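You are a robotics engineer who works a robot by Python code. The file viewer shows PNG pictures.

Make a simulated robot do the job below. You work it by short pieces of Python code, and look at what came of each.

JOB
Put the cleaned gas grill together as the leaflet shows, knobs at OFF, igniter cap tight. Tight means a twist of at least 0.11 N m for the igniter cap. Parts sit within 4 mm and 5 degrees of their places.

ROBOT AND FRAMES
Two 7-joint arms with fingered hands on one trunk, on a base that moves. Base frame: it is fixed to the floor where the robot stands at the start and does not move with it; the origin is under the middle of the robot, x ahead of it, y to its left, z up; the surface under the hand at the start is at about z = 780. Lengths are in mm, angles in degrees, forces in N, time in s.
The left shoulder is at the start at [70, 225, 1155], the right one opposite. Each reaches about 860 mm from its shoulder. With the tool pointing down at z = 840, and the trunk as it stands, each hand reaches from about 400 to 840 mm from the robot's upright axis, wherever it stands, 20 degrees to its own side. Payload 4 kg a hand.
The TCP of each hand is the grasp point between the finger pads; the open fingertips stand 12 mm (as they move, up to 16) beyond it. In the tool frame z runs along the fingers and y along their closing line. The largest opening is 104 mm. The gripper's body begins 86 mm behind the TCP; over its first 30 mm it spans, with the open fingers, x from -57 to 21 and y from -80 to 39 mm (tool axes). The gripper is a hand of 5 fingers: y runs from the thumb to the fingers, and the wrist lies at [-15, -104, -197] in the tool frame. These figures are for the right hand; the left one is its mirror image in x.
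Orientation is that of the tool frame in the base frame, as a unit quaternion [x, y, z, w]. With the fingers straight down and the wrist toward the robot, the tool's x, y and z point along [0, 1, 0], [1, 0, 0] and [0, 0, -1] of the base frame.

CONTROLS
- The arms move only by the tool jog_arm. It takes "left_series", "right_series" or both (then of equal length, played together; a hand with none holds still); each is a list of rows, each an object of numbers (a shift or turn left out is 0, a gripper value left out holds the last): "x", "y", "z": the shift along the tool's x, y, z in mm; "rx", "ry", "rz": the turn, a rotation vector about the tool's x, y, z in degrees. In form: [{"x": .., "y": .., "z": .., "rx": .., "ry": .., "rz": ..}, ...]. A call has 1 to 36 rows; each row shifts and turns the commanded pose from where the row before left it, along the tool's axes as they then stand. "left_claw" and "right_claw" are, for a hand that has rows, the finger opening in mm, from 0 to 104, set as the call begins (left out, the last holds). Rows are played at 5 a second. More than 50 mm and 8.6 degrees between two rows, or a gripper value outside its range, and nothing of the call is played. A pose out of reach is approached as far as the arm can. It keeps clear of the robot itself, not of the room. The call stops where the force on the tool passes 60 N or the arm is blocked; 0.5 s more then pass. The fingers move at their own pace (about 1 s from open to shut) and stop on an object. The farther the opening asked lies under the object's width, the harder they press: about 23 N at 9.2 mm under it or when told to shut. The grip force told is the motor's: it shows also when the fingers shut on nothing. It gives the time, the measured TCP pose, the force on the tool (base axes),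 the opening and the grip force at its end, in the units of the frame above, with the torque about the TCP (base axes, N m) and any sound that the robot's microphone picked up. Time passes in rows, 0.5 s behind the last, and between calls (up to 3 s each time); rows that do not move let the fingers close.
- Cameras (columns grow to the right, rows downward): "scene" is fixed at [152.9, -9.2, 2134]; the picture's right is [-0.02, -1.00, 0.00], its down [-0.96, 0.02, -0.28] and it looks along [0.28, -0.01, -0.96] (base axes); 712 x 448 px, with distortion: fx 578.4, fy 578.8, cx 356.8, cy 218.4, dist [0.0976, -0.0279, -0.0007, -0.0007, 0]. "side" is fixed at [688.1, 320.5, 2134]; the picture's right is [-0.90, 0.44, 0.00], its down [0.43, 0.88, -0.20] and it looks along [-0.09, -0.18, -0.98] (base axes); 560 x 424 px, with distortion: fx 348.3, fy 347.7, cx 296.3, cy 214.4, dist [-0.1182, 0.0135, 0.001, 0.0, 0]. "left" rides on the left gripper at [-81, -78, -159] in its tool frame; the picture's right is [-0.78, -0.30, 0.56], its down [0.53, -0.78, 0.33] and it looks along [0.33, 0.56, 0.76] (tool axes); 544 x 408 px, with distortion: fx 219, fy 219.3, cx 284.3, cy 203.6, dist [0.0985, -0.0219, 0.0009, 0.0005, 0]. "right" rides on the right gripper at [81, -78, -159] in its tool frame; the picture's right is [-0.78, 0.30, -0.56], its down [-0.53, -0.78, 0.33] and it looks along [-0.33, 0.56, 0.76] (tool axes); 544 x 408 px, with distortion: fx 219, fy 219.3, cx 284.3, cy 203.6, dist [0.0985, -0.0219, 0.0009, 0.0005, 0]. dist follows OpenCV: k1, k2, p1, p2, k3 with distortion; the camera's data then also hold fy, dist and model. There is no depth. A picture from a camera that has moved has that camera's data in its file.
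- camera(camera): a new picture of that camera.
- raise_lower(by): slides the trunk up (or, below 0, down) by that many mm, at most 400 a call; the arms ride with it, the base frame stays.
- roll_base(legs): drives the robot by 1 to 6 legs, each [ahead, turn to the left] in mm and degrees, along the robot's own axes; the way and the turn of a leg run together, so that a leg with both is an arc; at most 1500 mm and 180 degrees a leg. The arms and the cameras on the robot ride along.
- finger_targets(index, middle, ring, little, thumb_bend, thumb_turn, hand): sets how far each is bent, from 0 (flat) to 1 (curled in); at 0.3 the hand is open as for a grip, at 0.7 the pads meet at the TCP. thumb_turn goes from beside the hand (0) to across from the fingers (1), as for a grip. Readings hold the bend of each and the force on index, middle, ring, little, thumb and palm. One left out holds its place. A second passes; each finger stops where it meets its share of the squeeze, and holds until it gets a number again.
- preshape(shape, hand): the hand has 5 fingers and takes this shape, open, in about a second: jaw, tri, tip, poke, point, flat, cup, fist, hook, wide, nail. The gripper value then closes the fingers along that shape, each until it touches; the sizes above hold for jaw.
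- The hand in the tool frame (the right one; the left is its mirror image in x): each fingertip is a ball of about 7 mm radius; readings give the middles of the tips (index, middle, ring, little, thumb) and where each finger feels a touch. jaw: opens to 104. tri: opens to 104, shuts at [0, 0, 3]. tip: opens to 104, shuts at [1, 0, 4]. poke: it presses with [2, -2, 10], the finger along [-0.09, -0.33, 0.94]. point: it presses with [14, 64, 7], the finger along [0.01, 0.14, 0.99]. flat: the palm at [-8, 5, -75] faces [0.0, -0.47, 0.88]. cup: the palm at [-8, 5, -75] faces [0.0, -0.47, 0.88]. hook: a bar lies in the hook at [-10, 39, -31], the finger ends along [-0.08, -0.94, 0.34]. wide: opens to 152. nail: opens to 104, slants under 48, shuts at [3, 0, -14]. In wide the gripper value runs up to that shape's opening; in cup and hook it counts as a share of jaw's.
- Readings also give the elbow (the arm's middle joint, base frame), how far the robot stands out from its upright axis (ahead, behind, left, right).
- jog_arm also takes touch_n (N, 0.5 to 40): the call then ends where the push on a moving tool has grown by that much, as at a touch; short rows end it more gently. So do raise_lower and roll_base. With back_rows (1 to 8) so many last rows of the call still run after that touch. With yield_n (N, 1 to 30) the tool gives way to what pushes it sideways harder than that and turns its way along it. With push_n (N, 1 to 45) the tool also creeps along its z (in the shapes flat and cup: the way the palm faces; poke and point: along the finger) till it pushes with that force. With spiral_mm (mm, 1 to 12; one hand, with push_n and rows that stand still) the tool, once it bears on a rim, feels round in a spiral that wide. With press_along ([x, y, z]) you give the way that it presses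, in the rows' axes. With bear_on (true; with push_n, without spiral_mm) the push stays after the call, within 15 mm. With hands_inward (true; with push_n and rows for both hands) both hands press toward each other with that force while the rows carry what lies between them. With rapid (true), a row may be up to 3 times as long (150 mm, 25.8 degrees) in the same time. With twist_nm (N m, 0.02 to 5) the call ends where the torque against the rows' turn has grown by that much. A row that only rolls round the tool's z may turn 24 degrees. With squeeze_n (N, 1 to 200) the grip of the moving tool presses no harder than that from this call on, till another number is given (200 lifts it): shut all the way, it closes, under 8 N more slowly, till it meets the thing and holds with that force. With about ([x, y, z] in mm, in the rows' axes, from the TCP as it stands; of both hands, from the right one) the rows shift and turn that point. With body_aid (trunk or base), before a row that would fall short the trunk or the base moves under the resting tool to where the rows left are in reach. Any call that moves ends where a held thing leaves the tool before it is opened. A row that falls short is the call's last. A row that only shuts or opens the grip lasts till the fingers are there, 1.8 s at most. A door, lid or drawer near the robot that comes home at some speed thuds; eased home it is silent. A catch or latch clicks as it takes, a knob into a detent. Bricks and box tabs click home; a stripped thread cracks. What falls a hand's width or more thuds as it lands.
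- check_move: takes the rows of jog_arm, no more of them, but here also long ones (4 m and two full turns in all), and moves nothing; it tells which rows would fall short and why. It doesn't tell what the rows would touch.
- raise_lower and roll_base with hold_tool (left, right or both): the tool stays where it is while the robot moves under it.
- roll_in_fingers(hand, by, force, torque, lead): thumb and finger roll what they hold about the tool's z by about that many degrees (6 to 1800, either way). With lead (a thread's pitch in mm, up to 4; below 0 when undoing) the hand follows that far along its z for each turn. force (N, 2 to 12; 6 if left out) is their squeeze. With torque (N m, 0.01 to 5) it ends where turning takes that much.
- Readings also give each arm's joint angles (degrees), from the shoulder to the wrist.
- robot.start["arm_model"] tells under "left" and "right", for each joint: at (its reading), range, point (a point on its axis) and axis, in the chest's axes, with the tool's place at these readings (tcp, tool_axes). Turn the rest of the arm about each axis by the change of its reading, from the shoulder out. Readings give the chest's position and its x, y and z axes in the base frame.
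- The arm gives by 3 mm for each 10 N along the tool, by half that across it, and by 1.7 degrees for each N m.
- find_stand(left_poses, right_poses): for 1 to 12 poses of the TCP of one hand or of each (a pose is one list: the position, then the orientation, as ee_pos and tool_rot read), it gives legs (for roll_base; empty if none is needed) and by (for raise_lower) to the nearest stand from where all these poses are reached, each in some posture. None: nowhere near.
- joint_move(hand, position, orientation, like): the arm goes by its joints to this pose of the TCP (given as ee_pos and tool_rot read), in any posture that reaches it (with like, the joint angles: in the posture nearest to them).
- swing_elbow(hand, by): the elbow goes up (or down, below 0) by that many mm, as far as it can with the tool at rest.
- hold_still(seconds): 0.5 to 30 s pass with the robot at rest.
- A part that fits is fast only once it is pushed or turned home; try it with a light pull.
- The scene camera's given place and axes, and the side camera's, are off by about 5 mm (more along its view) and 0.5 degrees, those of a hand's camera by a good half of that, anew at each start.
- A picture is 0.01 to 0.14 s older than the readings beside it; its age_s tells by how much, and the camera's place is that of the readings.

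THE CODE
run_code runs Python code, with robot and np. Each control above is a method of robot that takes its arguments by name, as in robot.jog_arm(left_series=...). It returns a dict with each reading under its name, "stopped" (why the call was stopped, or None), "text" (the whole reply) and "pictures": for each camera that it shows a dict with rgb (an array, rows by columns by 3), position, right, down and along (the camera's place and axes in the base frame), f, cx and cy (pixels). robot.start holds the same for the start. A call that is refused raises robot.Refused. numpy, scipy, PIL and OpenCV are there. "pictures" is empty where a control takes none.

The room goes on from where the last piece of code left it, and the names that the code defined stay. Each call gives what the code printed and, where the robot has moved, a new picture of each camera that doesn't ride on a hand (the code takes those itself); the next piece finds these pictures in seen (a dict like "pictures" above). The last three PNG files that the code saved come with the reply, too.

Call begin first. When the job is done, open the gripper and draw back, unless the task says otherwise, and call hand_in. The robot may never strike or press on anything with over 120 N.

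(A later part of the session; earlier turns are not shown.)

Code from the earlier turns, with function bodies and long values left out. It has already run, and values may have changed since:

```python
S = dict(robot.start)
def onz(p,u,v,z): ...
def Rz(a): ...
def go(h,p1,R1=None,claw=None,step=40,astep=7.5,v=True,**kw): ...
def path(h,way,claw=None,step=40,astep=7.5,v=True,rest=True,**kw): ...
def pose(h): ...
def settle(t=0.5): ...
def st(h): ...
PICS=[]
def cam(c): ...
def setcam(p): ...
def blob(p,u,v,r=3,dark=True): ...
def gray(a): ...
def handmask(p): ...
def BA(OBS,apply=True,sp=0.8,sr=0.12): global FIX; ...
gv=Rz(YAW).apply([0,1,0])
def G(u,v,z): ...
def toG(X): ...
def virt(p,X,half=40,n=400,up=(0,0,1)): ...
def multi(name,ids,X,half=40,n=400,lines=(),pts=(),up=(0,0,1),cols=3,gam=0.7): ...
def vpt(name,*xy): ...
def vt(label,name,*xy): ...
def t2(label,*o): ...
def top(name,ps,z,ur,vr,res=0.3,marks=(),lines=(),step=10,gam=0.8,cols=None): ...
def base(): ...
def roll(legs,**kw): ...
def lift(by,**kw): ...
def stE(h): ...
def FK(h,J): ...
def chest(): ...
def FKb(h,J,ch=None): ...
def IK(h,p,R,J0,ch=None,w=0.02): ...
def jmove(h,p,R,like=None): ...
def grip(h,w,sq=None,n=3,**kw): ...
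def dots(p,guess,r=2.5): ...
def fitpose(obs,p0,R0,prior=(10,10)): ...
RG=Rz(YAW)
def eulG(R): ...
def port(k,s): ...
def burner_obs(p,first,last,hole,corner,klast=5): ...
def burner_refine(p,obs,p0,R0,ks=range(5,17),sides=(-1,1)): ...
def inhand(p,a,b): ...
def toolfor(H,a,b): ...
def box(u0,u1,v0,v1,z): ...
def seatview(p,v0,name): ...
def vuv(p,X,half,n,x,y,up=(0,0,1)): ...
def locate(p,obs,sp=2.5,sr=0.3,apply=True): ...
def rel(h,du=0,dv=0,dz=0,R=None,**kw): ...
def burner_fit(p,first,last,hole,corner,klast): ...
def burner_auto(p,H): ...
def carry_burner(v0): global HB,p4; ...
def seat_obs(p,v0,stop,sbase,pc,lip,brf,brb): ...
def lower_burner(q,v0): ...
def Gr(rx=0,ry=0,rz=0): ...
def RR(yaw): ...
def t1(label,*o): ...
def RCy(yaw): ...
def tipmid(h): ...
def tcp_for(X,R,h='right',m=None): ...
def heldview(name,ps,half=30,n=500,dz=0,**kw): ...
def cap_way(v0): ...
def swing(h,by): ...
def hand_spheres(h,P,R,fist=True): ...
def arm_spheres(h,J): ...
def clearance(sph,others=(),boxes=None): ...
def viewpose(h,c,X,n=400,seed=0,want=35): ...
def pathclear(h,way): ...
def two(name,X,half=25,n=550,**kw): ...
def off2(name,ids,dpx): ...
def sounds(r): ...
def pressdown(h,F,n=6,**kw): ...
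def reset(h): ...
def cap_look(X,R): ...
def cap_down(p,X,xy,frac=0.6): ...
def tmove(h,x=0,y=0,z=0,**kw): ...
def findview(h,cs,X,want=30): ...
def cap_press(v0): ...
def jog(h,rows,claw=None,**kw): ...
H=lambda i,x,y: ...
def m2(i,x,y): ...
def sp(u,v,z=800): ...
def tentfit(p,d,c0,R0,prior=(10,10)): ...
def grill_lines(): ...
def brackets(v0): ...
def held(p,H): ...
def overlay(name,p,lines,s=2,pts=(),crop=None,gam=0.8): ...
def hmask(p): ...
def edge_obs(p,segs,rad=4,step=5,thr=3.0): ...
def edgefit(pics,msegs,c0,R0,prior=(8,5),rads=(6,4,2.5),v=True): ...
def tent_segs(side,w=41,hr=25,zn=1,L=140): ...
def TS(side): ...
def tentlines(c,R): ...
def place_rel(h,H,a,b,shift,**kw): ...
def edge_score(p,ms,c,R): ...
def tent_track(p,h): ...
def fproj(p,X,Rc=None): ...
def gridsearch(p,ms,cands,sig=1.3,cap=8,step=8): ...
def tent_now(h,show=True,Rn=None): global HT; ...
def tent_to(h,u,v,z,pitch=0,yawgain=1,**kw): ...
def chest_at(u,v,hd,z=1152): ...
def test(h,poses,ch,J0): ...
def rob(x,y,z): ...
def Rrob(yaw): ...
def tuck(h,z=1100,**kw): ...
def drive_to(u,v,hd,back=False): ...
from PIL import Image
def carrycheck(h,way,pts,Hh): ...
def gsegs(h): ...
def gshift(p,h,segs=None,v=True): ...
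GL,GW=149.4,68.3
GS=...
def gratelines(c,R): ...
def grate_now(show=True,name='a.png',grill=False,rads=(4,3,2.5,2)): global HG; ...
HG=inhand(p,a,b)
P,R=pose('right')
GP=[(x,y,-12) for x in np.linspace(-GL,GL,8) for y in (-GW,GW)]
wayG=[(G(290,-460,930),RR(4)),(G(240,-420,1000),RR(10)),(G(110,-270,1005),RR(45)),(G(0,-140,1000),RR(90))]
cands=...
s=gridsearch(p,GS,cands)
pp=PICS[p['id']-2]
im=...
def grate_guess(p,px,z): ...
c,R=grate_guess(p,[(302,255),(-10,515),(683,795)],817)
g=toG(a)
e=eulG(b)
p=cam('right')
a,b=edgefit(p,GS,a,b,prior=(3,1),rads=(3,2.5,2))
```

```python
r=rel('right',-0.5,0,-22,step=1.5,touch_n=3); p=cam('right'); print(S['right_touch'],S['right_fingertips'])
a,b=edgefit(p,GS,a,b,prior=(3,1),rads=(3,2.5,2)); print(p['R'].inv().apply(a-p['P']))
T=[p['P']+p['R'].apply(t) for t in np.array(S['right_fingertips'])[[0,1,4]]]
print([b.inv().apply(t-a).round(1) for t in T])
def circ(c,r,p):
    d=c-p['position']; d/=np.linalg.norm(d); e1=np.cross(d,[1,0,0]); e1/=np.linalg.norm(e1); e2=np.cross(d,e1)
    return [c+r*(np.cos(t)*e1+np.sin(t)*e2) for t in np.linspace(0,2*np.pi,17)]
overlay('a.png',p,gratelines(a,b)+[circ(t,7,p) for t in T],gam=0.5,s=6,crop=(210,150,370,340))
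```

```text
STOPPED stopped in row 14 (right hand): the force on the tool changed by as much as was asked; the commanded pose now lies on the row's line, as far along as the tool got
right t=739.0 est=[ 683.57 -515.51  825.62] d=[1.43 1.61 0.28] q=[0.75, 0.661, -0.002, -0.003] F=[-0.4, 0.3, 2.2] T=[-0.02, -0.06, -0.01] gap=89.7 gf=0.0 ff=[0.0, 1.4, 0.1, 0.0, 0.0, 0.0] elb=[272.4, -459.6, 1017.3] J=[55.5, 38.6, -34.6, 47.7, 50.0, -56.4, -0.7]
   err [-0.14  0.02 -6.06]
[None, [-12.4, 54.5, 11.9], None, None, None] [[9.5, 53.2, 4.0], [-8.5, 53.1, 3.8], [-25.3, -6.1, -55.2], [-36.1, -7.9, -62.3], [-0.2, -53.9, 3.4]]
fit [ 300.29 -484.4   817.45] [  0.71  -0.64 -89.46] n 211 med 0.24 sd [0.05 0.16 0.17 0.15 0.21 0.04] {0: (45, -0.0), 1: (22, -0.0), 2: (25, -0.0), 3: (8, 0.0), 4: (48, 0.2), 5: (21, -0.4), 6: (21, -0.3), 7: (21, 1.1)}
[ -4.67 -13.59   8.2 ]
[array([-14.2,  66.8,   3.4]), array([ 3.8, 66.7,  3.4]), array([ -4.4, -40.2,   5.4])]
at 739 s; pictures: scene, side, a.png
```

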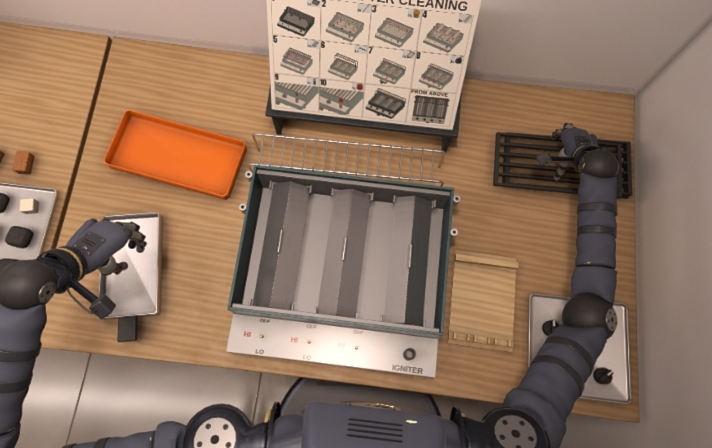

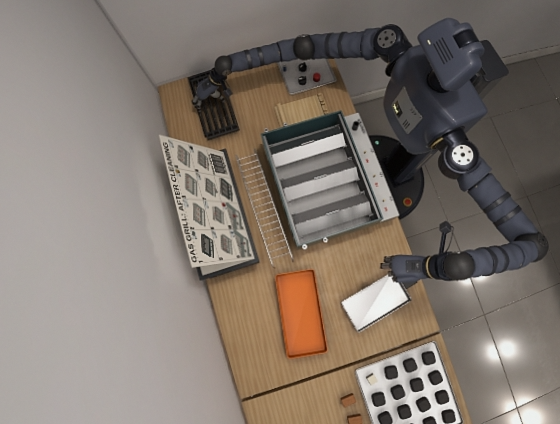

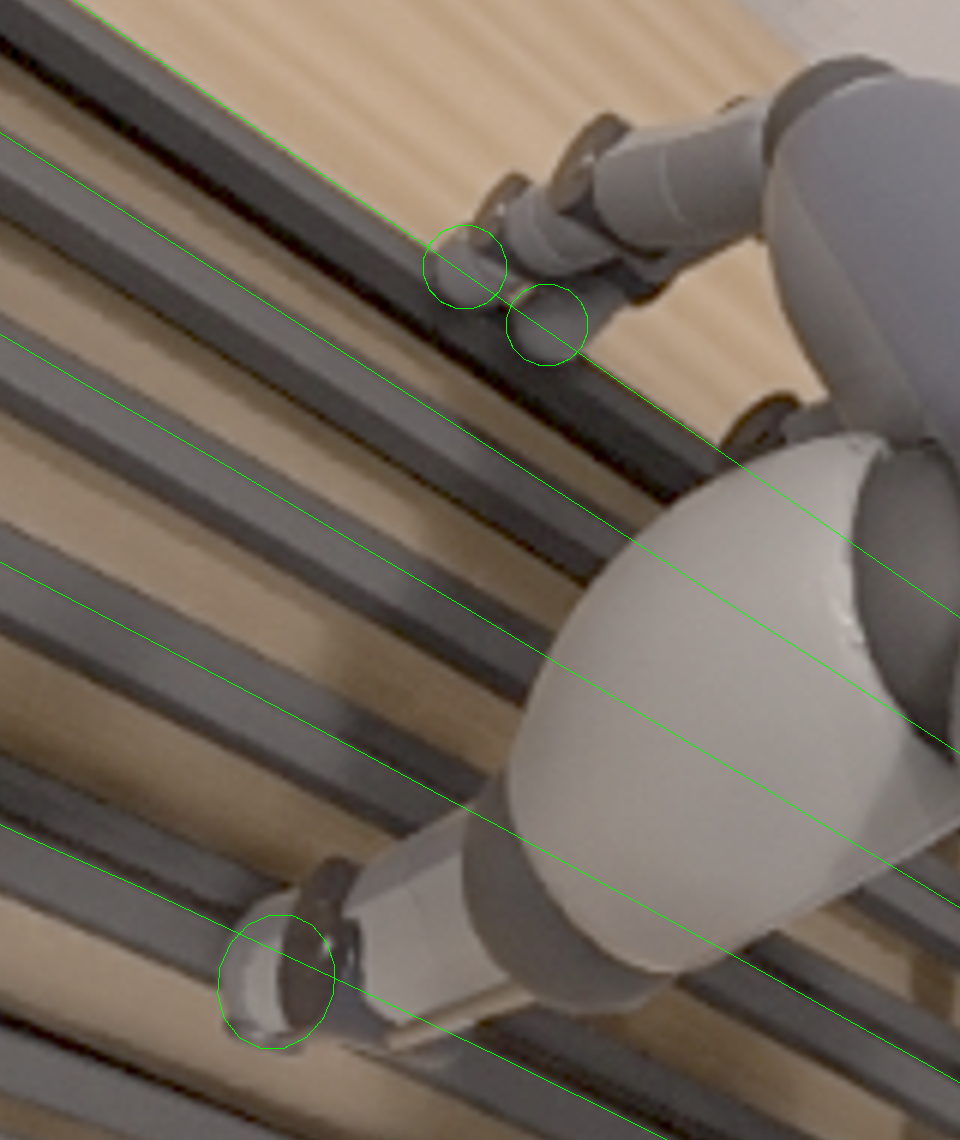

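```python
ztouch=pose('right')[0][2]; print(ztouch)
GL,GW=150.4,68.9; BARS=[(k-2.5)*26.45 for k in range(6)]
GS=[((-GL,-GW,0),(GL,-GW,0)),((-GL,-GW,0),(-GL,GW,0)),((-GL,GW,0),(-10,GW,0)),((GL,-GW,0),(GL,-10,0))]+[((-135,BARS[k]+2.75,0),(x1,BARS[k]+2.75,0)) for k,x1 in ((1,-20),(2,-25),(3,-25),(4,-25))]
a,b=edgefit(p,GS,a,RG*Rz(-89.46),prior=(3,0.15),rads=(3,2.5,2)); d=p['R'].inv().apply(a-p['P']); print(d)
rel('right',0,0,6,v=False); tmove('right',x=float(d[0]),y=float(d[1])+0.3)
r=rel('right',0,0,-19,step=1.5,touch_n=3); p=cam('right'); print(S['right_touch'],S['right_fingertips'])
a,b=edgefit(p,GS,a,b,prior=(3,0.15),rads=(3,2.5,2)); print(p['R'].inv().apply(a-p['P']))
T=[p['P']+p['R'].apply(t) for t in np.array(S['right_fingertips'])[[0,1,4]]]
print([b.inv().apply(t-a).round(1) for t in T])
overlay('a.png',p,gratelines(a,b),gam=0.55)
overlay('b.png',p,[circ(t,7,p) for t in T],gam=0.5,s=6,crop=(210,150,370,340))
```

```text
825.6237806493508
fit [ 300.8  -484.82  816.08] [  0.72  -0.69 -89.48] n 187 med 0.25 sd [0.06 0.17 0.19 0.15 0.22 0.04] {0: (46, 0.1), 1: (22, -0.0), 2: (26, -0.1), 3: (8, -0.2), 4: (23, -0.0), 5: (21, -0.4), 6: (19, -0.4), 7: (22, 1.1)}
[ -5.08 -13.08   9.57]
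right t=744.7 est=[ 670.77 -518.82  812.  ] d=[ 0.43  0.12 -0.  ] q=[0.751, 0.66, 0.002, -0.001] F=[0.1, -0.2, 3.4] T=[-0.1, -0.14, -0.05] gap=89.8 gf=0.1 ff=[0.2, 3.0, 0.0, 0.0, 0.0, 0.0] elb=[259.8, -466.3, 1007.6] J=[51.7, 40.6, -33.7, 51.5, 50.3, -55.5, 0.6]
[None, [-8.3, 51.0, 9.8], None, None, None] [[9.5, 53.2, 4.0], [-8.8, 52.2, 3.9], [-25.3, -6.1, -55.2], [-36.1, -7.9, -62.3], [-0.2, -53.9, 3.4]]
fit [ 301.21 -484.72  815.11] [  0.12  -0.29 -89.47] n 196 med 0.15 sd [0.06 0.18 0.15 0.14 0.17 0.04] {0: (55, -0.0), 1: (22, -0.0), 2: (28, -0.2), 3: (9, -0.0), 4: (22, -0.1), 5: (22, -0.3), 6: (21, 1.7), 7: (17, 2.0)}
[-0.06 -0.42 -3.11]
[array([-9.6, 53.6, -7.3]), array([ 8.7, 52.6, -7.3]), array([  0.1, -53.5,  -6.2])]
at 745 s; pictures: scene, side, a.png, b.png
```

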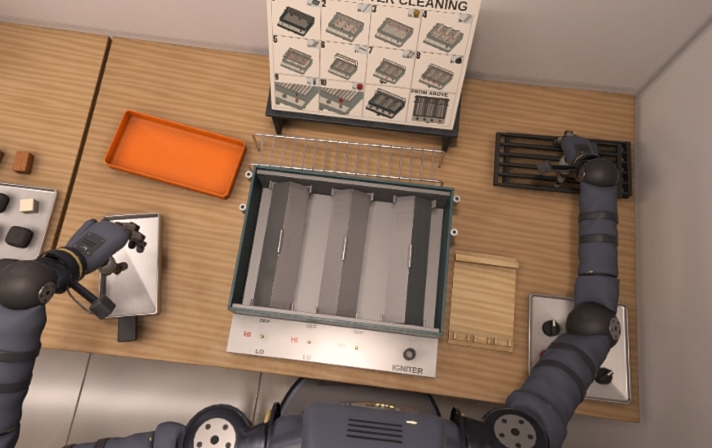

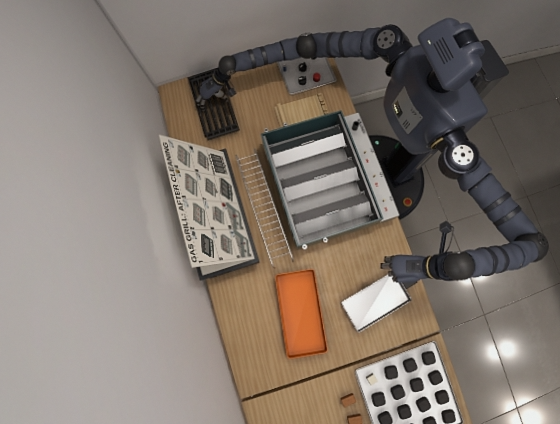

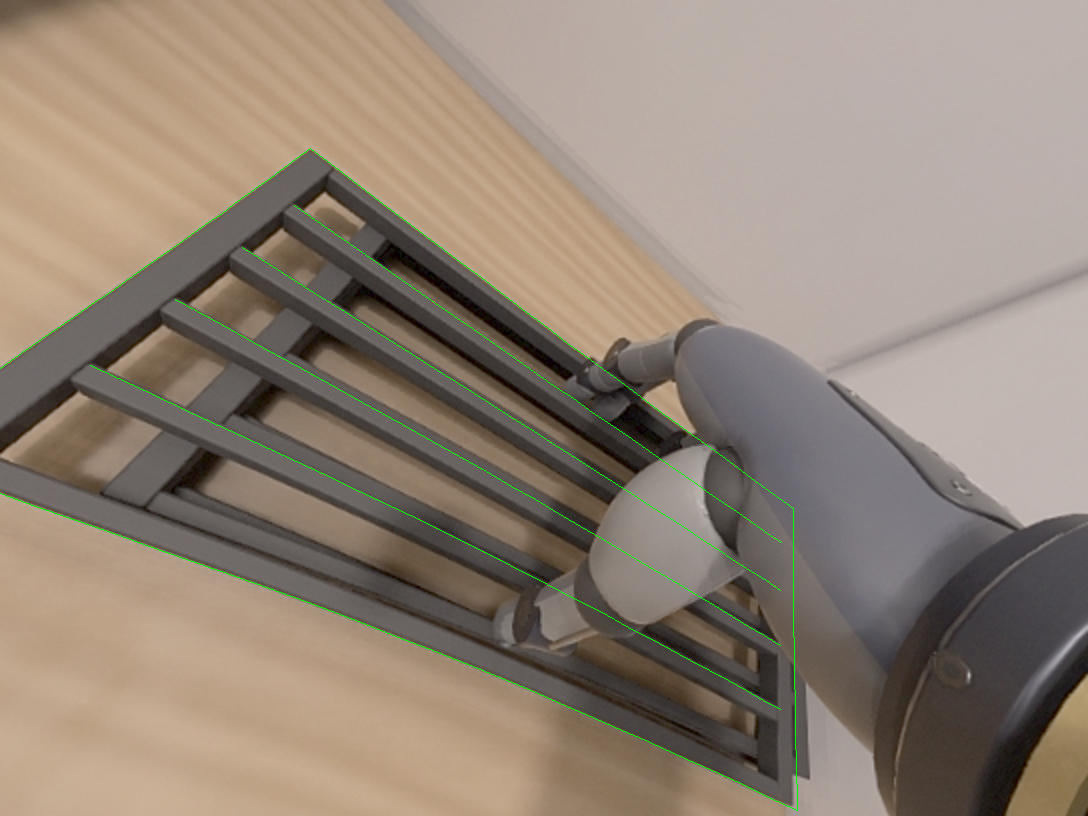

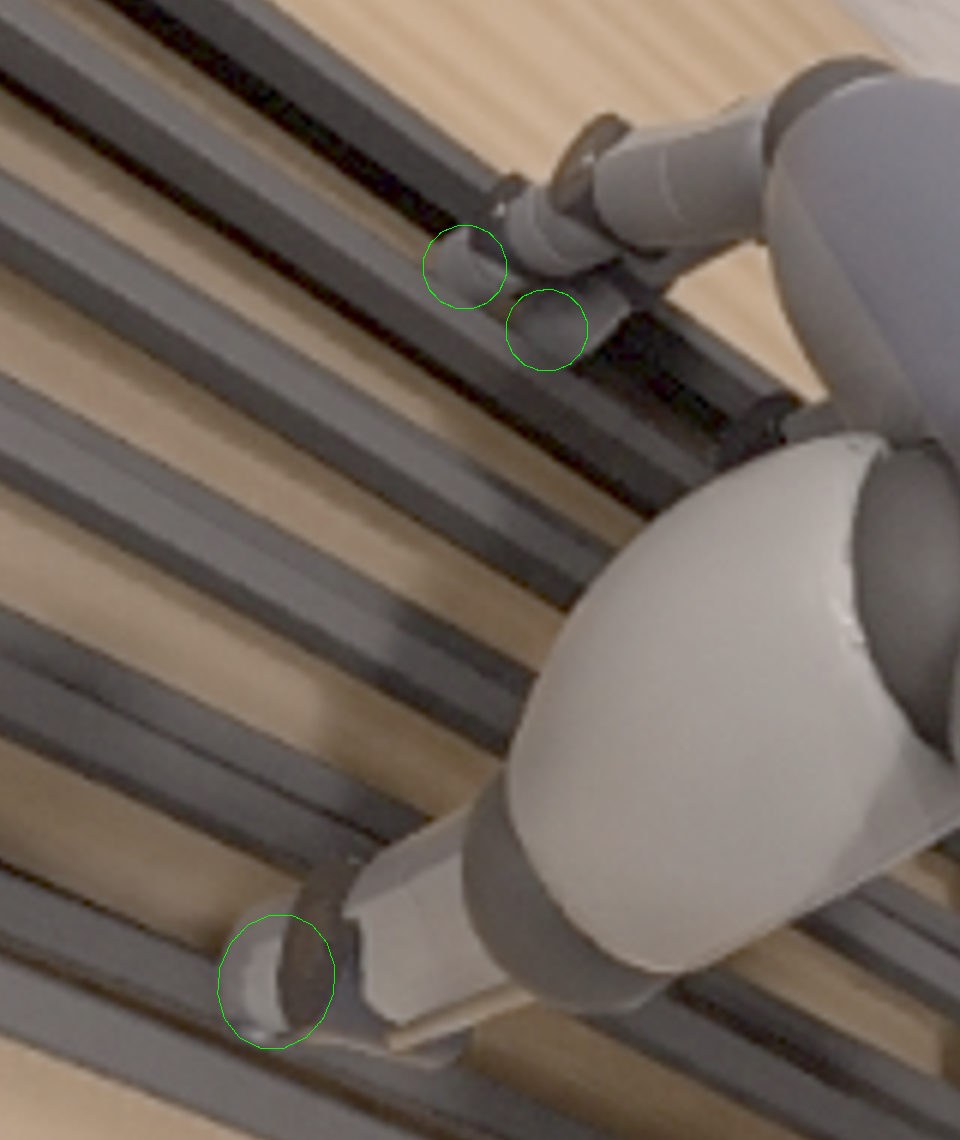

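```python
HG=inhand(p,a,b)
rel('right',0,0,0.4,v=False)
r=grip('right',0,200,n=5); print(S['right_touch'])
grate_now(False,rads=(3,2.5,2))
r=rel('right',0,0,7,step=2); print(sounds(r),S['right_touch'],S['right_fingertips'])
p,a,b=grate_now(rads=(3,2.5,2))
```

```text
right t=748.0 est=[ 670.5  -518.88  812.6 ] d=[-0.4   0.58 -0.2 ] q=[0.75, 0.661, 0.0, -0.001] F=[3.2, -1.6, 3.4] T=[-0.05, -0.06, -0.01] gap=82.5 gf=23.0 ff=[13.3, 12.2, 0.1, 0.0, 20.3, 0.0] elb=[259.2, -466.7, 1009.2] J=[51.8, 40.6, -33.7, 51.5, 50.3, -55.8, 0.6]
   tips [[9.0, 50.0, 4.5], [-8.3, 51.4, 4.6], [-24.9, -5.3, -64.7], [-37.9, -6.5, -70.8], [-0.3, -44.3, 4.0]]
[[9.8, 45.2, 3.2], [-8.4, 50.1, 9.7], None, None, [-0.4, -40.1, 4.7]]
fit [ 303.9  -485.55  815.86] [ -0.08   0.06 -88.96] n 193 med 0.16 sd [0.07 0.19 0.15 0.16 0.18 0.04] {0: (56, -0.0), 1: (23, 0.0), 2: (28, -0.1), 3: (8, 0.1), 4: (22, -0.3), 5: (22, 0.7), 6: (22, 0.3), 7: (12, -0.1)}
   in hand [-0.83  2.53 -3.27] [ 0.08 -0.03  0.48] corners [[232.3, -336.4, 816.1], [370.0, -333.9, 815.9], [375.5, -634.7, 815.6], [237.8, -637.2, 815.8]]
right t=749.6 est=[ 670.5  -518.88  819.6 ] d=[-0.8   0.98 -6.8 ] q=[0.75, 0.662, -0.003, -0.003] F=[4.5, -1.1, -4.5] T=[-0.02, -0.04, 0.04] gap=82.3 gf=23.1 ff=[13.6, 11.4, 0.0, 0.0, 19.6, 0.0] elb=[257.1, -468.5, 1010.2] J=[51.8, 40.8, -33.8, 52.1, 50.2, -56.4, 0.8]
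[] [[8.0, 45.7, 2.9], [-8.5, 49.0, 7.2], None, None, [0.7, -40.1, 2.6]] [[8.6, 49.9, 3.7], [-8.9, 51.0, 4.3], [-24.7, -5.2, -66.5], [-37.9, -6.5, -70.8], [-0.3, -44.3, 4.0]]
fit [ 304.1 -485.8  822.4] [  0.25   0.12 -89.05] n 202 med 0.18 sd [0.07 0.19 0.15 0.15 0.18 0.04] {0: (57, -0.0), 1: (23, 0.0), 2: (28, -0.1), 3: (10, 0.2), 4: (22, -0.3), 5: (22, 0.5), 6: (22, 0.3), 7: (18, 0.1)}
   in hand [-1.08  2.73 -2.81] [ 0.42 -0.02  0.39] corners [[232.7, -336.6, 822.4], [370.5, -334.3, 823.0], [375.5, -635.0, 822.4], [237.7, -637.3, 821.8]]
at 750 s; pictures: scene, side, a.png
```

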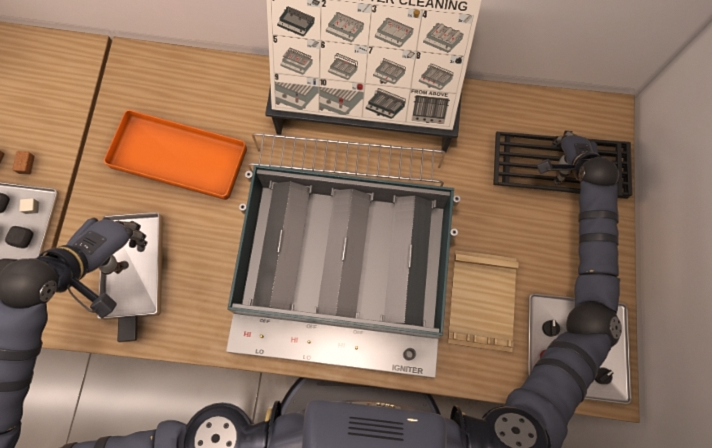

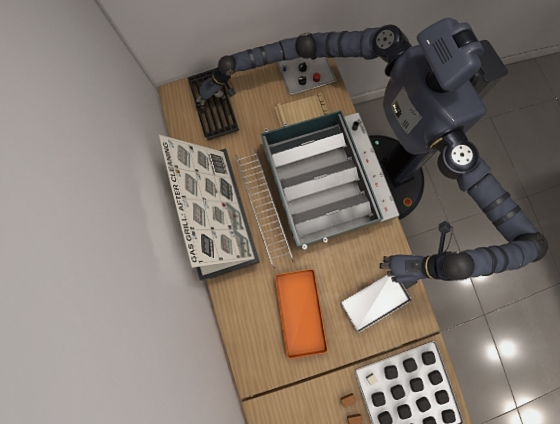

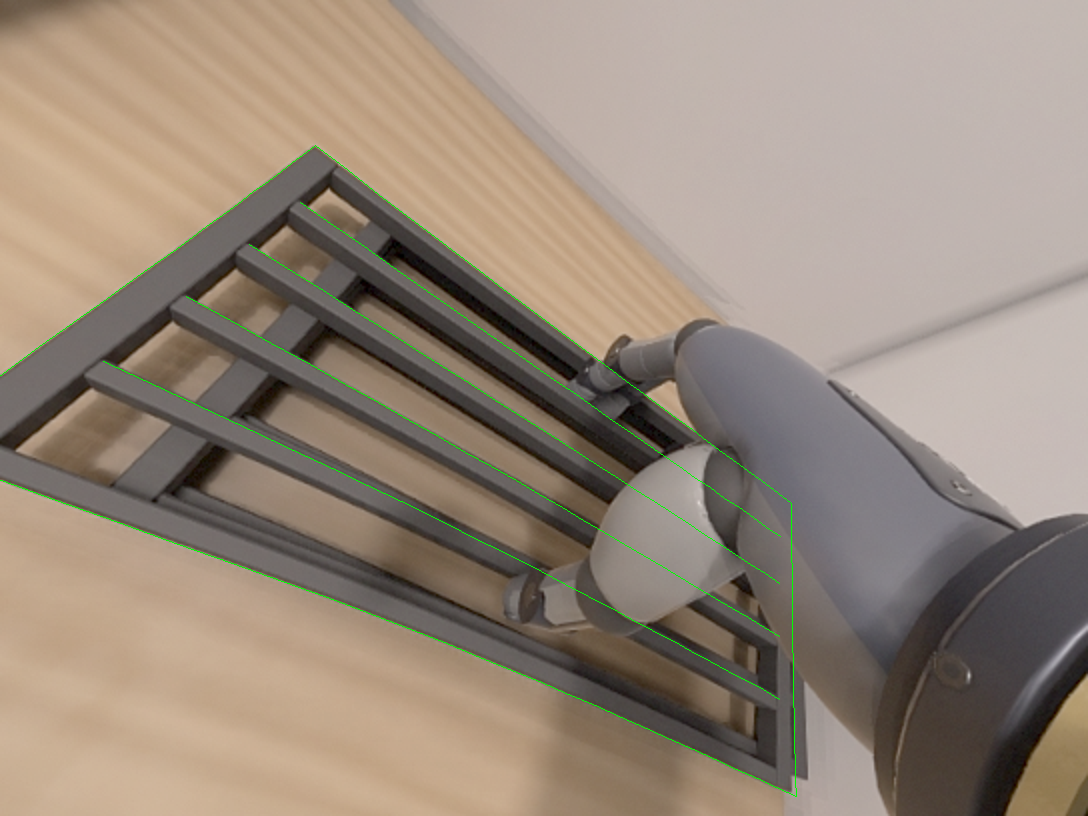

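```python
reset('right')
r=rel('right',0,0,7,step=2); print(sounds(r),S['right_touch'],S['right_fingertips']); reset('right')
p,a,b=grate_now(rads=(3,2.5,2))
```

```text
right t=751.4 est=[ 669.03 -517.74  821.14] d=[ 1.27 -2.06 -0.94] q=[0.751, 0.661, -0.003, -0.004] F=[-0.3, 0.5, -9.9] T=[-0.02, 0.04, 0.0] gap=82.1 gf=23.4 ff=[12.3, 10.1, 0.0, 0.0, 22.4, 0.0] elb=[258.2, -465.6, 1011.3] J=[52.1, 41.2, -33.6, 52.8, 50.3, -57.3, 1.1]
[] [[8.2, 46.1, 3.7], [-8.1, 45.1, 4.2], None, None, [2.2, -39.6, 1.9]] [[8.6, 49.9, 3.7], [-7.6, 50.0, 3.7], [-24.7, -5.2, -66.5], [-37.9, -6.5, -70.8], [2.0, -45.2, 4.0]]
fit [ 303.05 -486.49  827.65] [ -1.31   1.11 -90.1 ] n 202 med 0.21 sd [0.08 0.23 0.16 0.16 0.21 0.05] {0: (54, -0.0), 1: (22, 0.2), 2: (28, -0.0), 3: (9, -0.2), 4: (23, 0.8), 5: (22, -0.2), 6: (22, -0.2), 7: (22, -0.1)}
   in hand [-0.76  1.64 -4.5 ] [-0.58  1.17 -0.72] corners [[234.4, -336.0, 832.1], [372.2, -336.2, 829.0], [371.7, -637.0, 823.2], [233.9, -636.8, 826.3]]
at 751 s; pictures: scene, side, a.png
```

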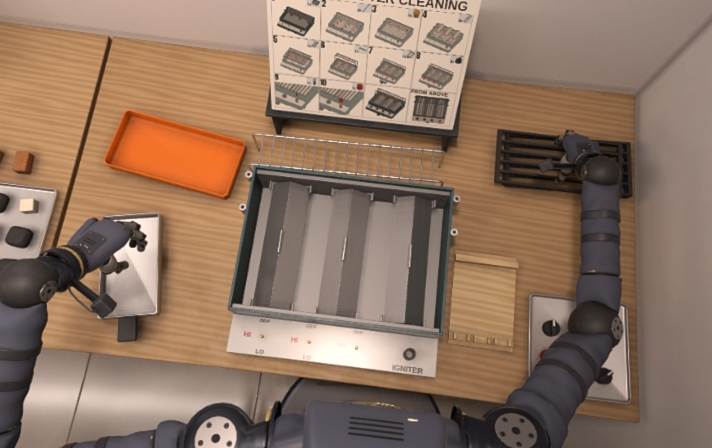

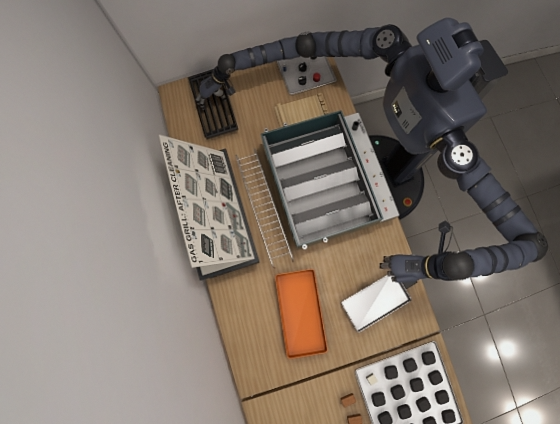

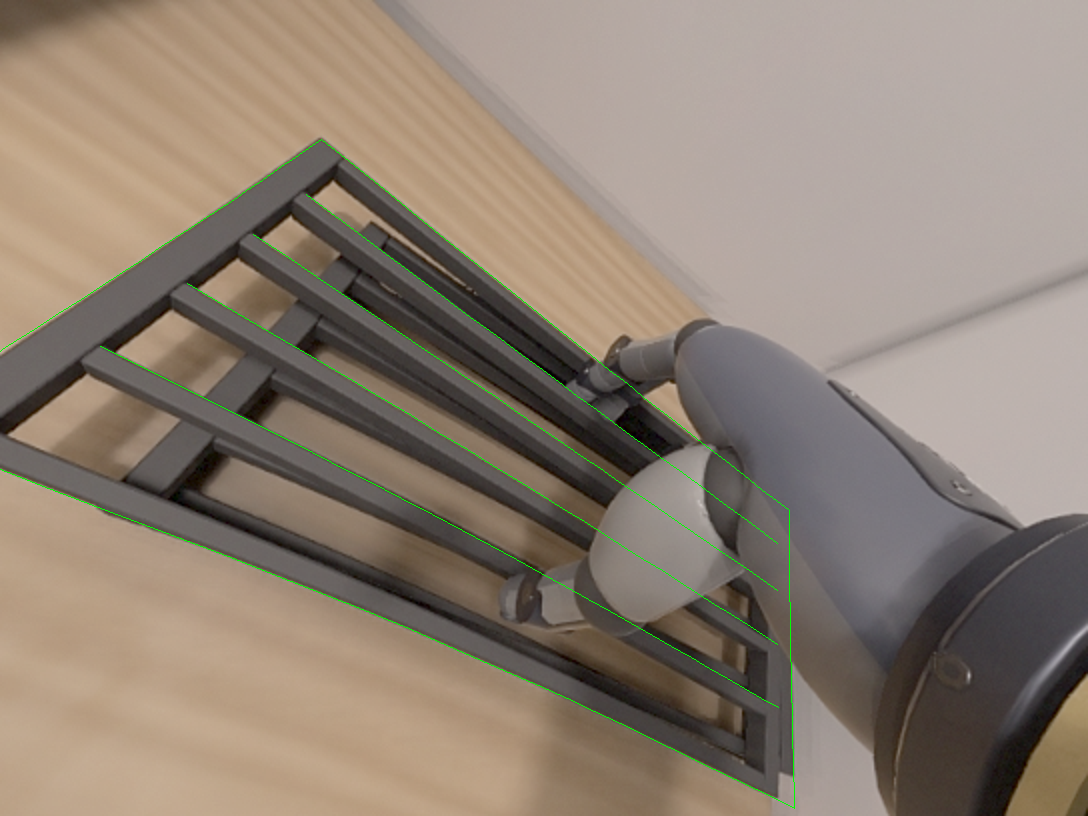

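```python
def circ_touch(): print('   touch',S['right_touch'],'tips',np.array(S['right_fingertips'])[[0,1,4]].tolist(),'F',S['right_ft_force'])
GS0=GS; GS=[s for k,s in enumerate(GS0) if k!=3]
rel('right',0,0,2,v=False)
p,a,b=grate_now(False,rads=(3,2.5,2))
for i in range(2):
    P,R=pose('right')
    r=path('right',[(P+gv*25,Rz(4)*R),(P,R)],step=8,astep=1.5,v=False); print(sounds(r))
    if r['stopped']: break
    p,a,b=grate_now(rads=(3,2.5,2)); circ_touch()
```

```text
fit [ 303.01 -486.91  828.54] [ -1.15   0.55 -89.72] n 194 med 0.09 sd [0.09 0.2  0.38 0.2  0.22 0.04] {0: (55, -0.1), 1: (23, 0.0), 2: (28, -0.0), 3: (23, 0.4), 4: (22, 0.1), 5: (21, -0.1), 6: (22, -0.0)}
   in hand [-1.18  1.61 -3.38] [-0.5   0.59 -0.35] corners [[233.4, -336.9, 831.4], [371.2, -336.2, 828.6], [372.6, -637.0, 825.7], [234.9, -637.7, 828.5]]
[]
fit [ 302.58 -486.74  828.34] [ -1.24   0.54 -89.51] n 184 med 0.08 sd [0.08 0.2  0.4  0.2  0.24 0.04] {0: (55, -0.1), 1: (22, 0.1), 2: (28, -0.0), 3: (22, 1.1), 4: (22, 0.0), 5: (14, -0.2), 6: (21, -0.0)}
   in hand [-1.01  1.18 -3.18] [-0.6   0.59 -0.14] corners [[232.4, -337.0, 831.3], [370.2, -335.8, 828.3], [372.7, -636.5, 825.4], [235.0, -637.7, 828.4]]
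   touch [[9.0, 45.3, 3.3], [-8.9, 44.8, 4.2], None, None, [0.9, -40.8, 1.5]] tips [[8.9, 48.5, 4.9], [-8.7, 49.7, 4.3], [1.1, -45.1, 2.8]] F [0.2, 0.1, -10.4]
[]
fit [ 302.69 -486.92  828.18] [ -1.2    0.32 -88.85] n 186 med 0.12 sd [0.08 0.2  0.39 0.2  0.23 0.04] {0: (55, -0.1), 1: (22, 0.1), 2: (28, -0.0), 3: (23, 0.9), 4: (21, 0.0), 5: (15, -0.2), 6: (22, -0.0)}
   in hand [-1.19  1.29 -3.02] [-0.59  0.35  0.51] corners [[230.8, -337.9, 830.5], [368.6, -335.2, 827.6], [374.6, -635.9, 825.9], [236.8, -638.7, 828.8]]
   touch [[8.7, 44.6, 2.7], [-8.1, 44.3, 3.7], None, None, [-0.4, -41.0, 1.7]] tips [[8.9, 48.5, 4.9], [-7.8, 49.1, 4.4], [-0.3, -45.3, 2.9]] F [0.0, -0.5, -10.5]
at 758 s; pictures: scene, side, a.png
```

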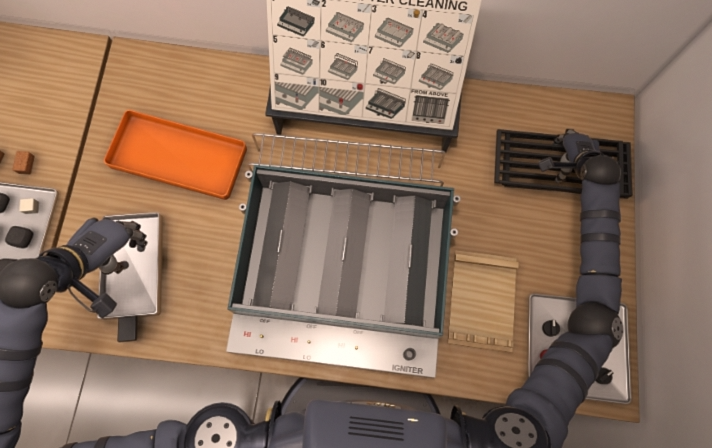

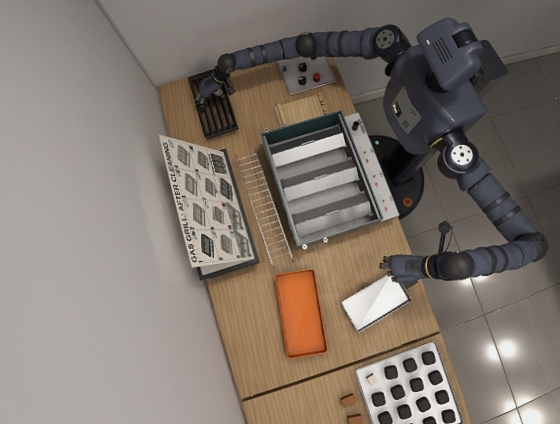

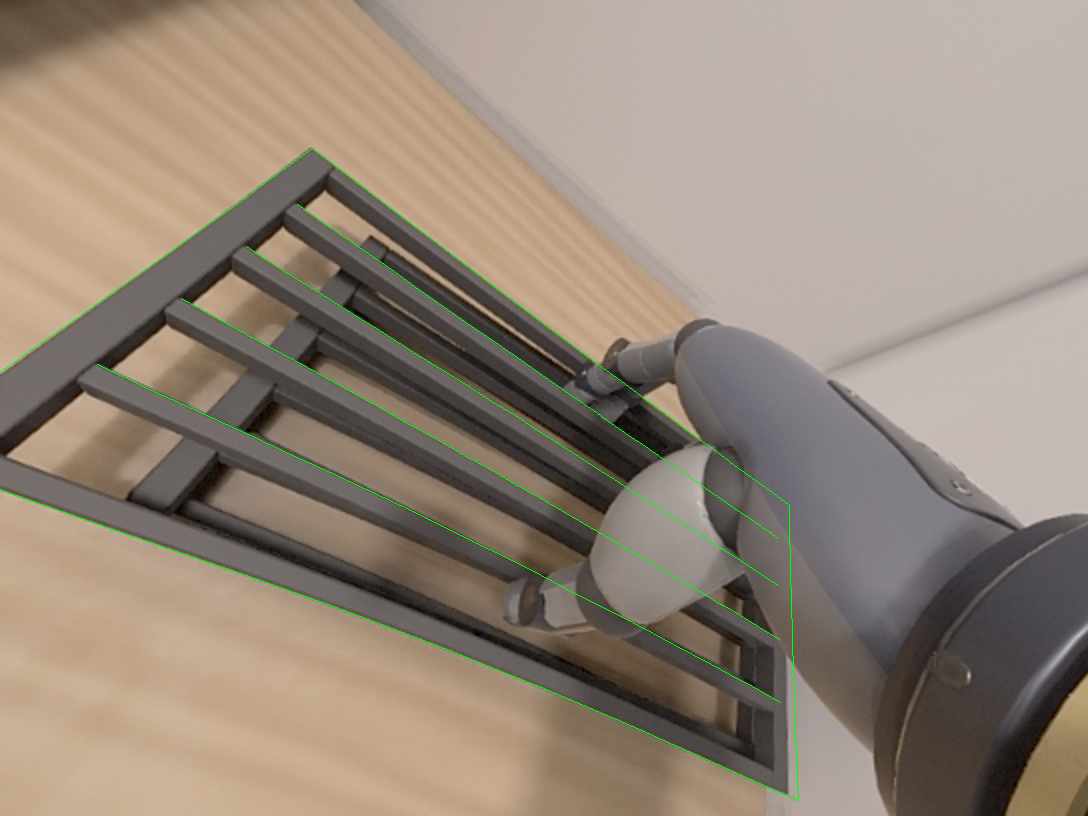

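```python
for i in range(2):
    P,R=pose('right')
    r=path('right',[(P+gv*10+[0,0,16],Rz(3)*R),(P,R)],step=8,astep=1.5,v=False); print(sounds(r))
    if r['stopped']: break
    p,a,b=grate_now(False,rads=(3,2.5,2)); circ_touch()
for i in (154,155,156):
  for L in (148,149,150.4):
    GS_=[((-L,-GW,0),(L,-GW,0)),((-L,-GW,0),(-L,GW,0)),((-L,GW,0),(-10,GW,0)),((L,-GW,0),(L,-10,0))]
    print(i,L,end=' '); edgefit(PICS[i],GS_,G(309.5,-515.5,815.5),RG*Rz(-88.9),prior=(3,1),rads=(4,3,2.5,2))
```

```text
[]
fit [ 302.62 -486.93  827.91] [ -1.03   0.71 -89.38] n 191 med 0.12 sd [0.08 0.19 0.38 0.2  0.23 0.04] {0: (55, -0.1), 1: (22, 0.1), 2: (28, -0.1), 3: (20, 0.9), 4: (22, 0.2), 5: (22, -0.0), 6: (22, -0.0)}
   in hand [-1.2   1.22 -2.75] [-0.36  0.72 -0.01] corners [[232.1, -337.3, 831.0], [369.9, -335.8, 828.5], [373.1, -636.6, 824.8], [235.4, -638.1, 827.3]]
   touch [[8.5, 44.2, 2.7], [-9.1, 45.2, 5.0], None, None, [0.1, -41.0, 2.2]] tips [[8.0, 49.2, 4.9], [-8.9, 49.3, 3.7], [-0.3, -45.3, 2.9]] F [0.4, 0.4, -10.5]
[]
fit [ 302.61 -486.93  828.15] [ -1.15   0.41 -89.42] n 194 med 0.11 sd [0.08 0.2  0.37 0.2  0.22 0.04] {0: (55, -0.1), 1: (23, 0.1), 2: (28, -0.0), 3: (22, 0.5), 4: (22, 0.1), 5: (22, -0.1), 6: (22, -0.1)}
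   in hand [-1.2   1.21 -2.99] [-0.52  0.44 -0.05] corners [[232.2, -337.2, 830.6], [370.0, -335.8, 827.8], [373.0, -636.6, 825.7], [235.2, -638.0, 828.5]]
   touch [[8.3, 45.5, 3.0], [-9.3, 45.1, 4.0], None, None, [-0.4, -40.6, 1.7]] tips [[8.0, 49.2, 4.9], [-8.9, 49.3, 3.7], [-0.3, -45.3, 2.9]] F [0.4, -0.5, -10.8]
154 148 fit [ 309.59 -512.68  818.58] [ -0.01  -0.54 -88.97] n 124 med 0.08 sd [0.09 0.27 0.26 0.33 0.38 0.05] {0: (59, 0.0), 1: (27, 0.0), 2: (27, -0.0), 3: (11, -0.1)}
154 149 fit [ 309.64 -513.65  817.72] [  0.25  -0.23 -88.96] n 124 med 0.05 sd [0.08 0.26 0.25 0.3  0.36 0.05] {0: (59, 0.0), 1: (27, 0.0), 2: (27, -0.0), 3: (11, -0.0)}
154 150.4 fit [ 309.71 -515.02  816.54] [  0.58   0.22 -88.95] n 126 med 0.07 sd [0.08 0.25 0.26 0.31 0.38 0.05] {0: (60, 0.0), 1: (27, -0.0), 2: (28, 0.0), 3: (11, 0.0)}
155 148 fit [ 309.52 -512.78  816.52] [  0.21  -0.51 -89.09] n 119 med 0.15 sd [0.09 0.29 0.19 0.26 0.28 0.05] {0: (57, 0.0), 1: (24, 0.0), 2: (27, -0.0), 3: (11, -0.1)}
155 149 fit [ 309.59 -513.79  815.82] [  0.38  -0.23 -89.08] n 119 med 0.08 sd [0.08 0.27 0.19 0.24 0.27 0.05] {0: (57, -0.0), 1: (24, 0.0), 2: (27, -0.0), 3: (11, -0.1)}
155 150.4 fit [ 309.67 -515.17  814.82] [  0.65   0.15 -89.07] n 121 med 0.11 sd [0.08 0.27 0.19 0.24 0.27 0.06] {0: (58, -0.0), 1: (24, 0.0), 2: (28, 0.0), 3: (11, 0.1)}
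156 148 fit [ 309.37 -513.2   815.98] [  0.07  -0.4  -89.06] n 115 med 0.2 sd [0.09 0.29 0.16 0.23 0.26 0.06] {0: (55, 0.1), 1: (22, 0.1), 2: (27, -0.0), 3: (11, -0.1)}
156 149 fit [ 309.43 -514.2   815.34] [  0.23  -0.16 -89.05] n 115 med 0.12 sd [0.08 0.26 0.16 0.21 0.24 0.06] {0: (55, 0.0), 1: (22, 0.0), 2: (27, -0.0), 3: (11, -0.1)}
156 150.4 fit [ 309.5  -515.55  814.48] [  0.48   0.13 -89.05] n 117 med 0.11 sd [0.08 0.26 0.16 0.21 0.24 0.06] {0: (56, -0.0), 1: (22, -0.0), 2: (28, 0.0), 3: (11, -0.1)}
at 763 s; pictures: scene, side
```

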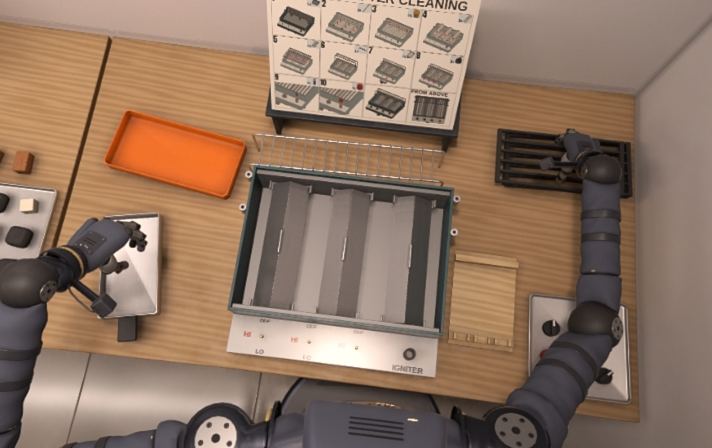

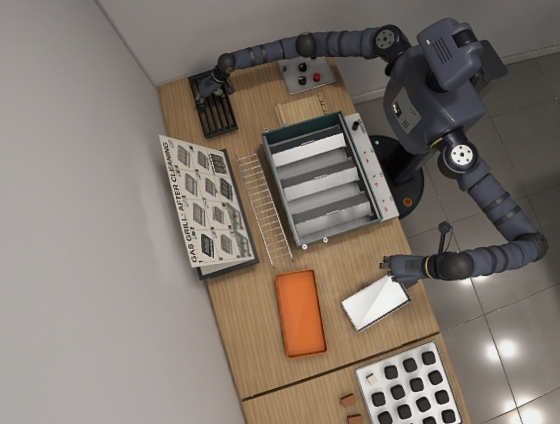

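```python
GL=149.7
GS=[((-GL,-GW,0),(GL,-GW,0)),((-GL,-GW,0),(-GL,GW,0)),((-GL,GW,0),(-10,GW,0)),((GL,-GW,0),(GL,-10,0))]
GP=[(x,y,-12) for x in np.linspace(-GL,GL,8) for y in (-GW,GW)]
r=path('right',[(G(295,-470,880),RR(3))],step=9,astep=1.5); print(sounds(r))
p,a,b=grate_now(rads=(5,4,3,2.5,2)); circ_touch()
```

```text
right t=765.6 est=[ 666.24 -503.4   880.  ] d=[1.06 2.4  1.6 ] q=[0.737, 0.676, 0.001, -0.002] F=[-1.0, 0.0, -10.5] T=[0.03, 0.05, -0.01] gap=82.9 gf=23.2 ff=[13.0, 9.7, 0.0, 0.0, 23.0, 0.0] elb=[252.6, -482.1, 1025.5] J=[54.5, 43.9, -33.0, 61.8, 50.9, -65.2, 3.7]
[]
fit [ 296.36 -469.88  881.1 ] [  0.43   0.77 -87.09] n 116 med 0.04 sd [0.07 0.25 0.15 0.19 0.23 0.04] {0: (55, -0.0), 1: (23, 0.0), 2: (27, 0.0), 3: (11, -0.0)}
   in hand [ 0.05  1.37 -1.1 ] [ 0.53  0.7  -0.09] corners [[220.0, -323.9, 882.6], [357.6, -316.9, 883.6], [372.8, -615.9, 879.6], [235.2, -622.9, 878.6]]
   touch [[7.6, 44.4, 3.2], [-9.1, 45.1, 4.1], None, None, [-0.2, -41.1, 2.0]] tips [[8.0, 49.2, 4.9], [-8.9, 49.3, 3.7], [-0.3, -45.3, 2.9]] F [-1.0, 0.0, -10.5]
at 766 s; pictures: scene, side, a.png
```

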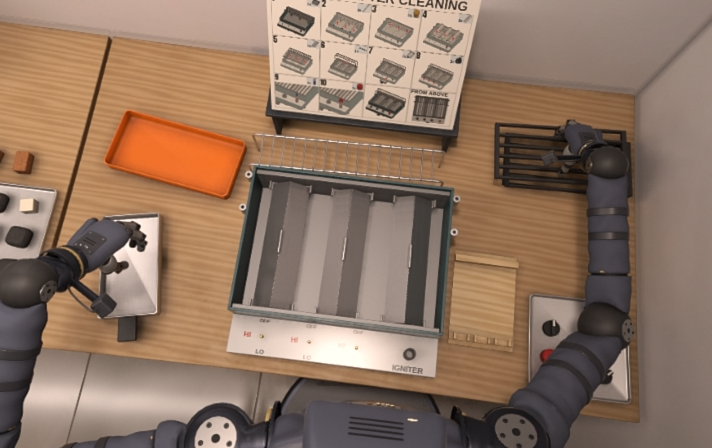

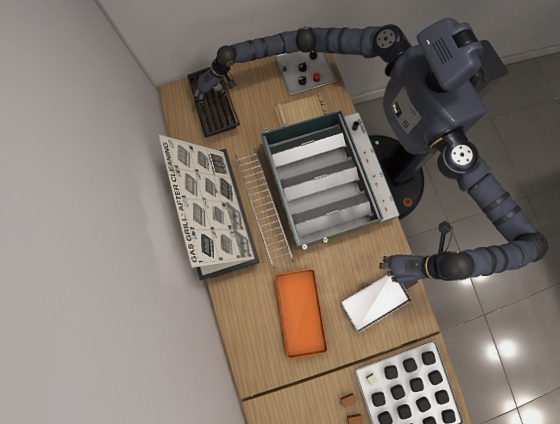

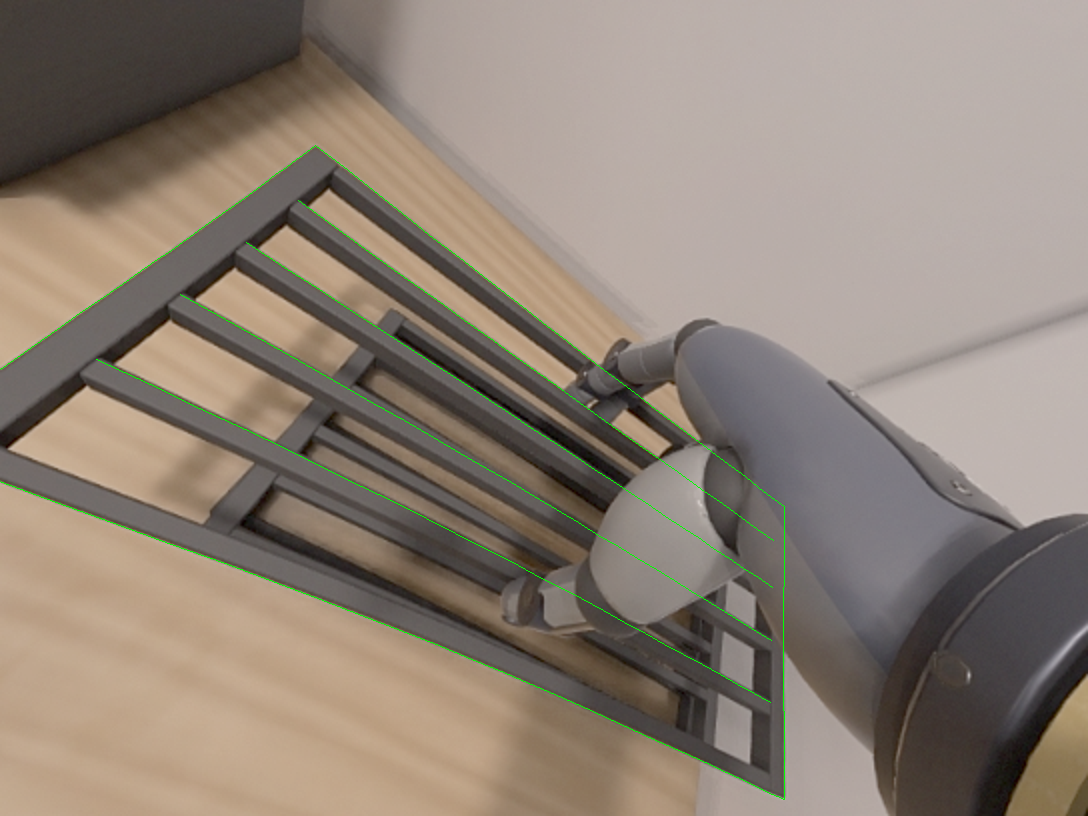

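```python
n=len(PICS)
for i in list(range(n-1,n-12,-1))+[163,159,158,157]:
    q=PICS[i]; H0=(np.array([0,1,-1.1 if i!=163 else 9.5])+(0 if i!=163 else np.array([-4,-14.5,0])),HG[1]); a_,b_=held(q,H0)
    a_,b_=edgefit(q,GS,a_,b_,prior=(3,2),rads=(5,4,3,2.5,2),v=False); Hh=inhand(q,a_,b_); print(i,toG(q['P']).round(),Hh[0],(RR(90)*Hh[1]*RG.inv()).as_rotvec(degrees=True))
```

```text
173 [ 295. -470.  880.] [ 0.06  1.37 -1.09] [ 0.54  0.69 -0.09]
172 [ 301. -486.  825.] [ 0.05  1.35 -1.29] [ 0.49  0.49 -0.06]
171 [ 301. -486.  825.] [-0.06  1.34 -1.46] [ 0.39  0.73 -0.01]
170 [ 301. -486.  825.] [ 0.01  1.41 -1.42] [0.42 0.37 0.52]
169 [ 301. -486.  825.] [ 0.27  1.33 -1.51] [ 0.46  0.57 -0.15]
168 [ 301. -486.  825.] [ 0.09  1.79 -1.5 ] [ 0.59  0.67 -0.35]
167 [ 301. -486.  823.] [ 0.57  1.98 -1.69] [ 0.92  1.52 -0.7 ]
166 [ 301. -485.  820.] [-0.05  2.75 -2.24] [ 0.73 -0.14  0.36]
165 [ 301. -485.  813.] [ 0.18  2.57 -2.7 ] [ 0.4  -0.14  0.46]
164 [ 302. -485.  812.] [ 0.55 -0.39 -2.61] [ 0.21 -0.13 -0.02]
163 [ 314. -480.  826.] [ -4.74 -13.04   9.93] [ 0.4  -0.28 -0.1 ]
163 [ 314. -480.  826.] [ -4.74 -13.04   9.93] [ 0.4  -0.28 -0.1 ]
159 [ 309. -506.  861.] [15.83 -0.85 -0.89] [-0.53 -3.03 -0.59]
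158 [ 309. -506.  861.] [16.02 -0.85 -1.13] [-0.78 -2.95 -0.58]
157 [ 309. -516.  826.] [ 1.33 -0.28  0.33] [ 0.57 -1.38 -0.72]
at 766 s; pictures: none, as the robot has not moved
```

```python
p=PICS[173]
a2,b2=edgefit(p,GS,G(311.5,-512,803),RG*Rz(-88.3),prior=(2,0.3),rads=(3,2.5,2))
overlay('a.png',p,gratelines(a2,b2)[:1],gam=0.55)
top('b.png',[173,161],803,(225,395),(-675,-345),res=0.3,gam=0.5,cols=1)
```

```text
fit [ 314.26 -512.91  803.46] [  0.01  -0.09 -87.9 ] n 109 med 0.15 sd [0.13 0.19 0.33 0.21 0.25 0.07] {0: (59, -0.0), 1: (20, -0.1), 2: (21, 0.0), 3: (9, 0.0)}
at 766 s; pictures: a.png, b.png
```

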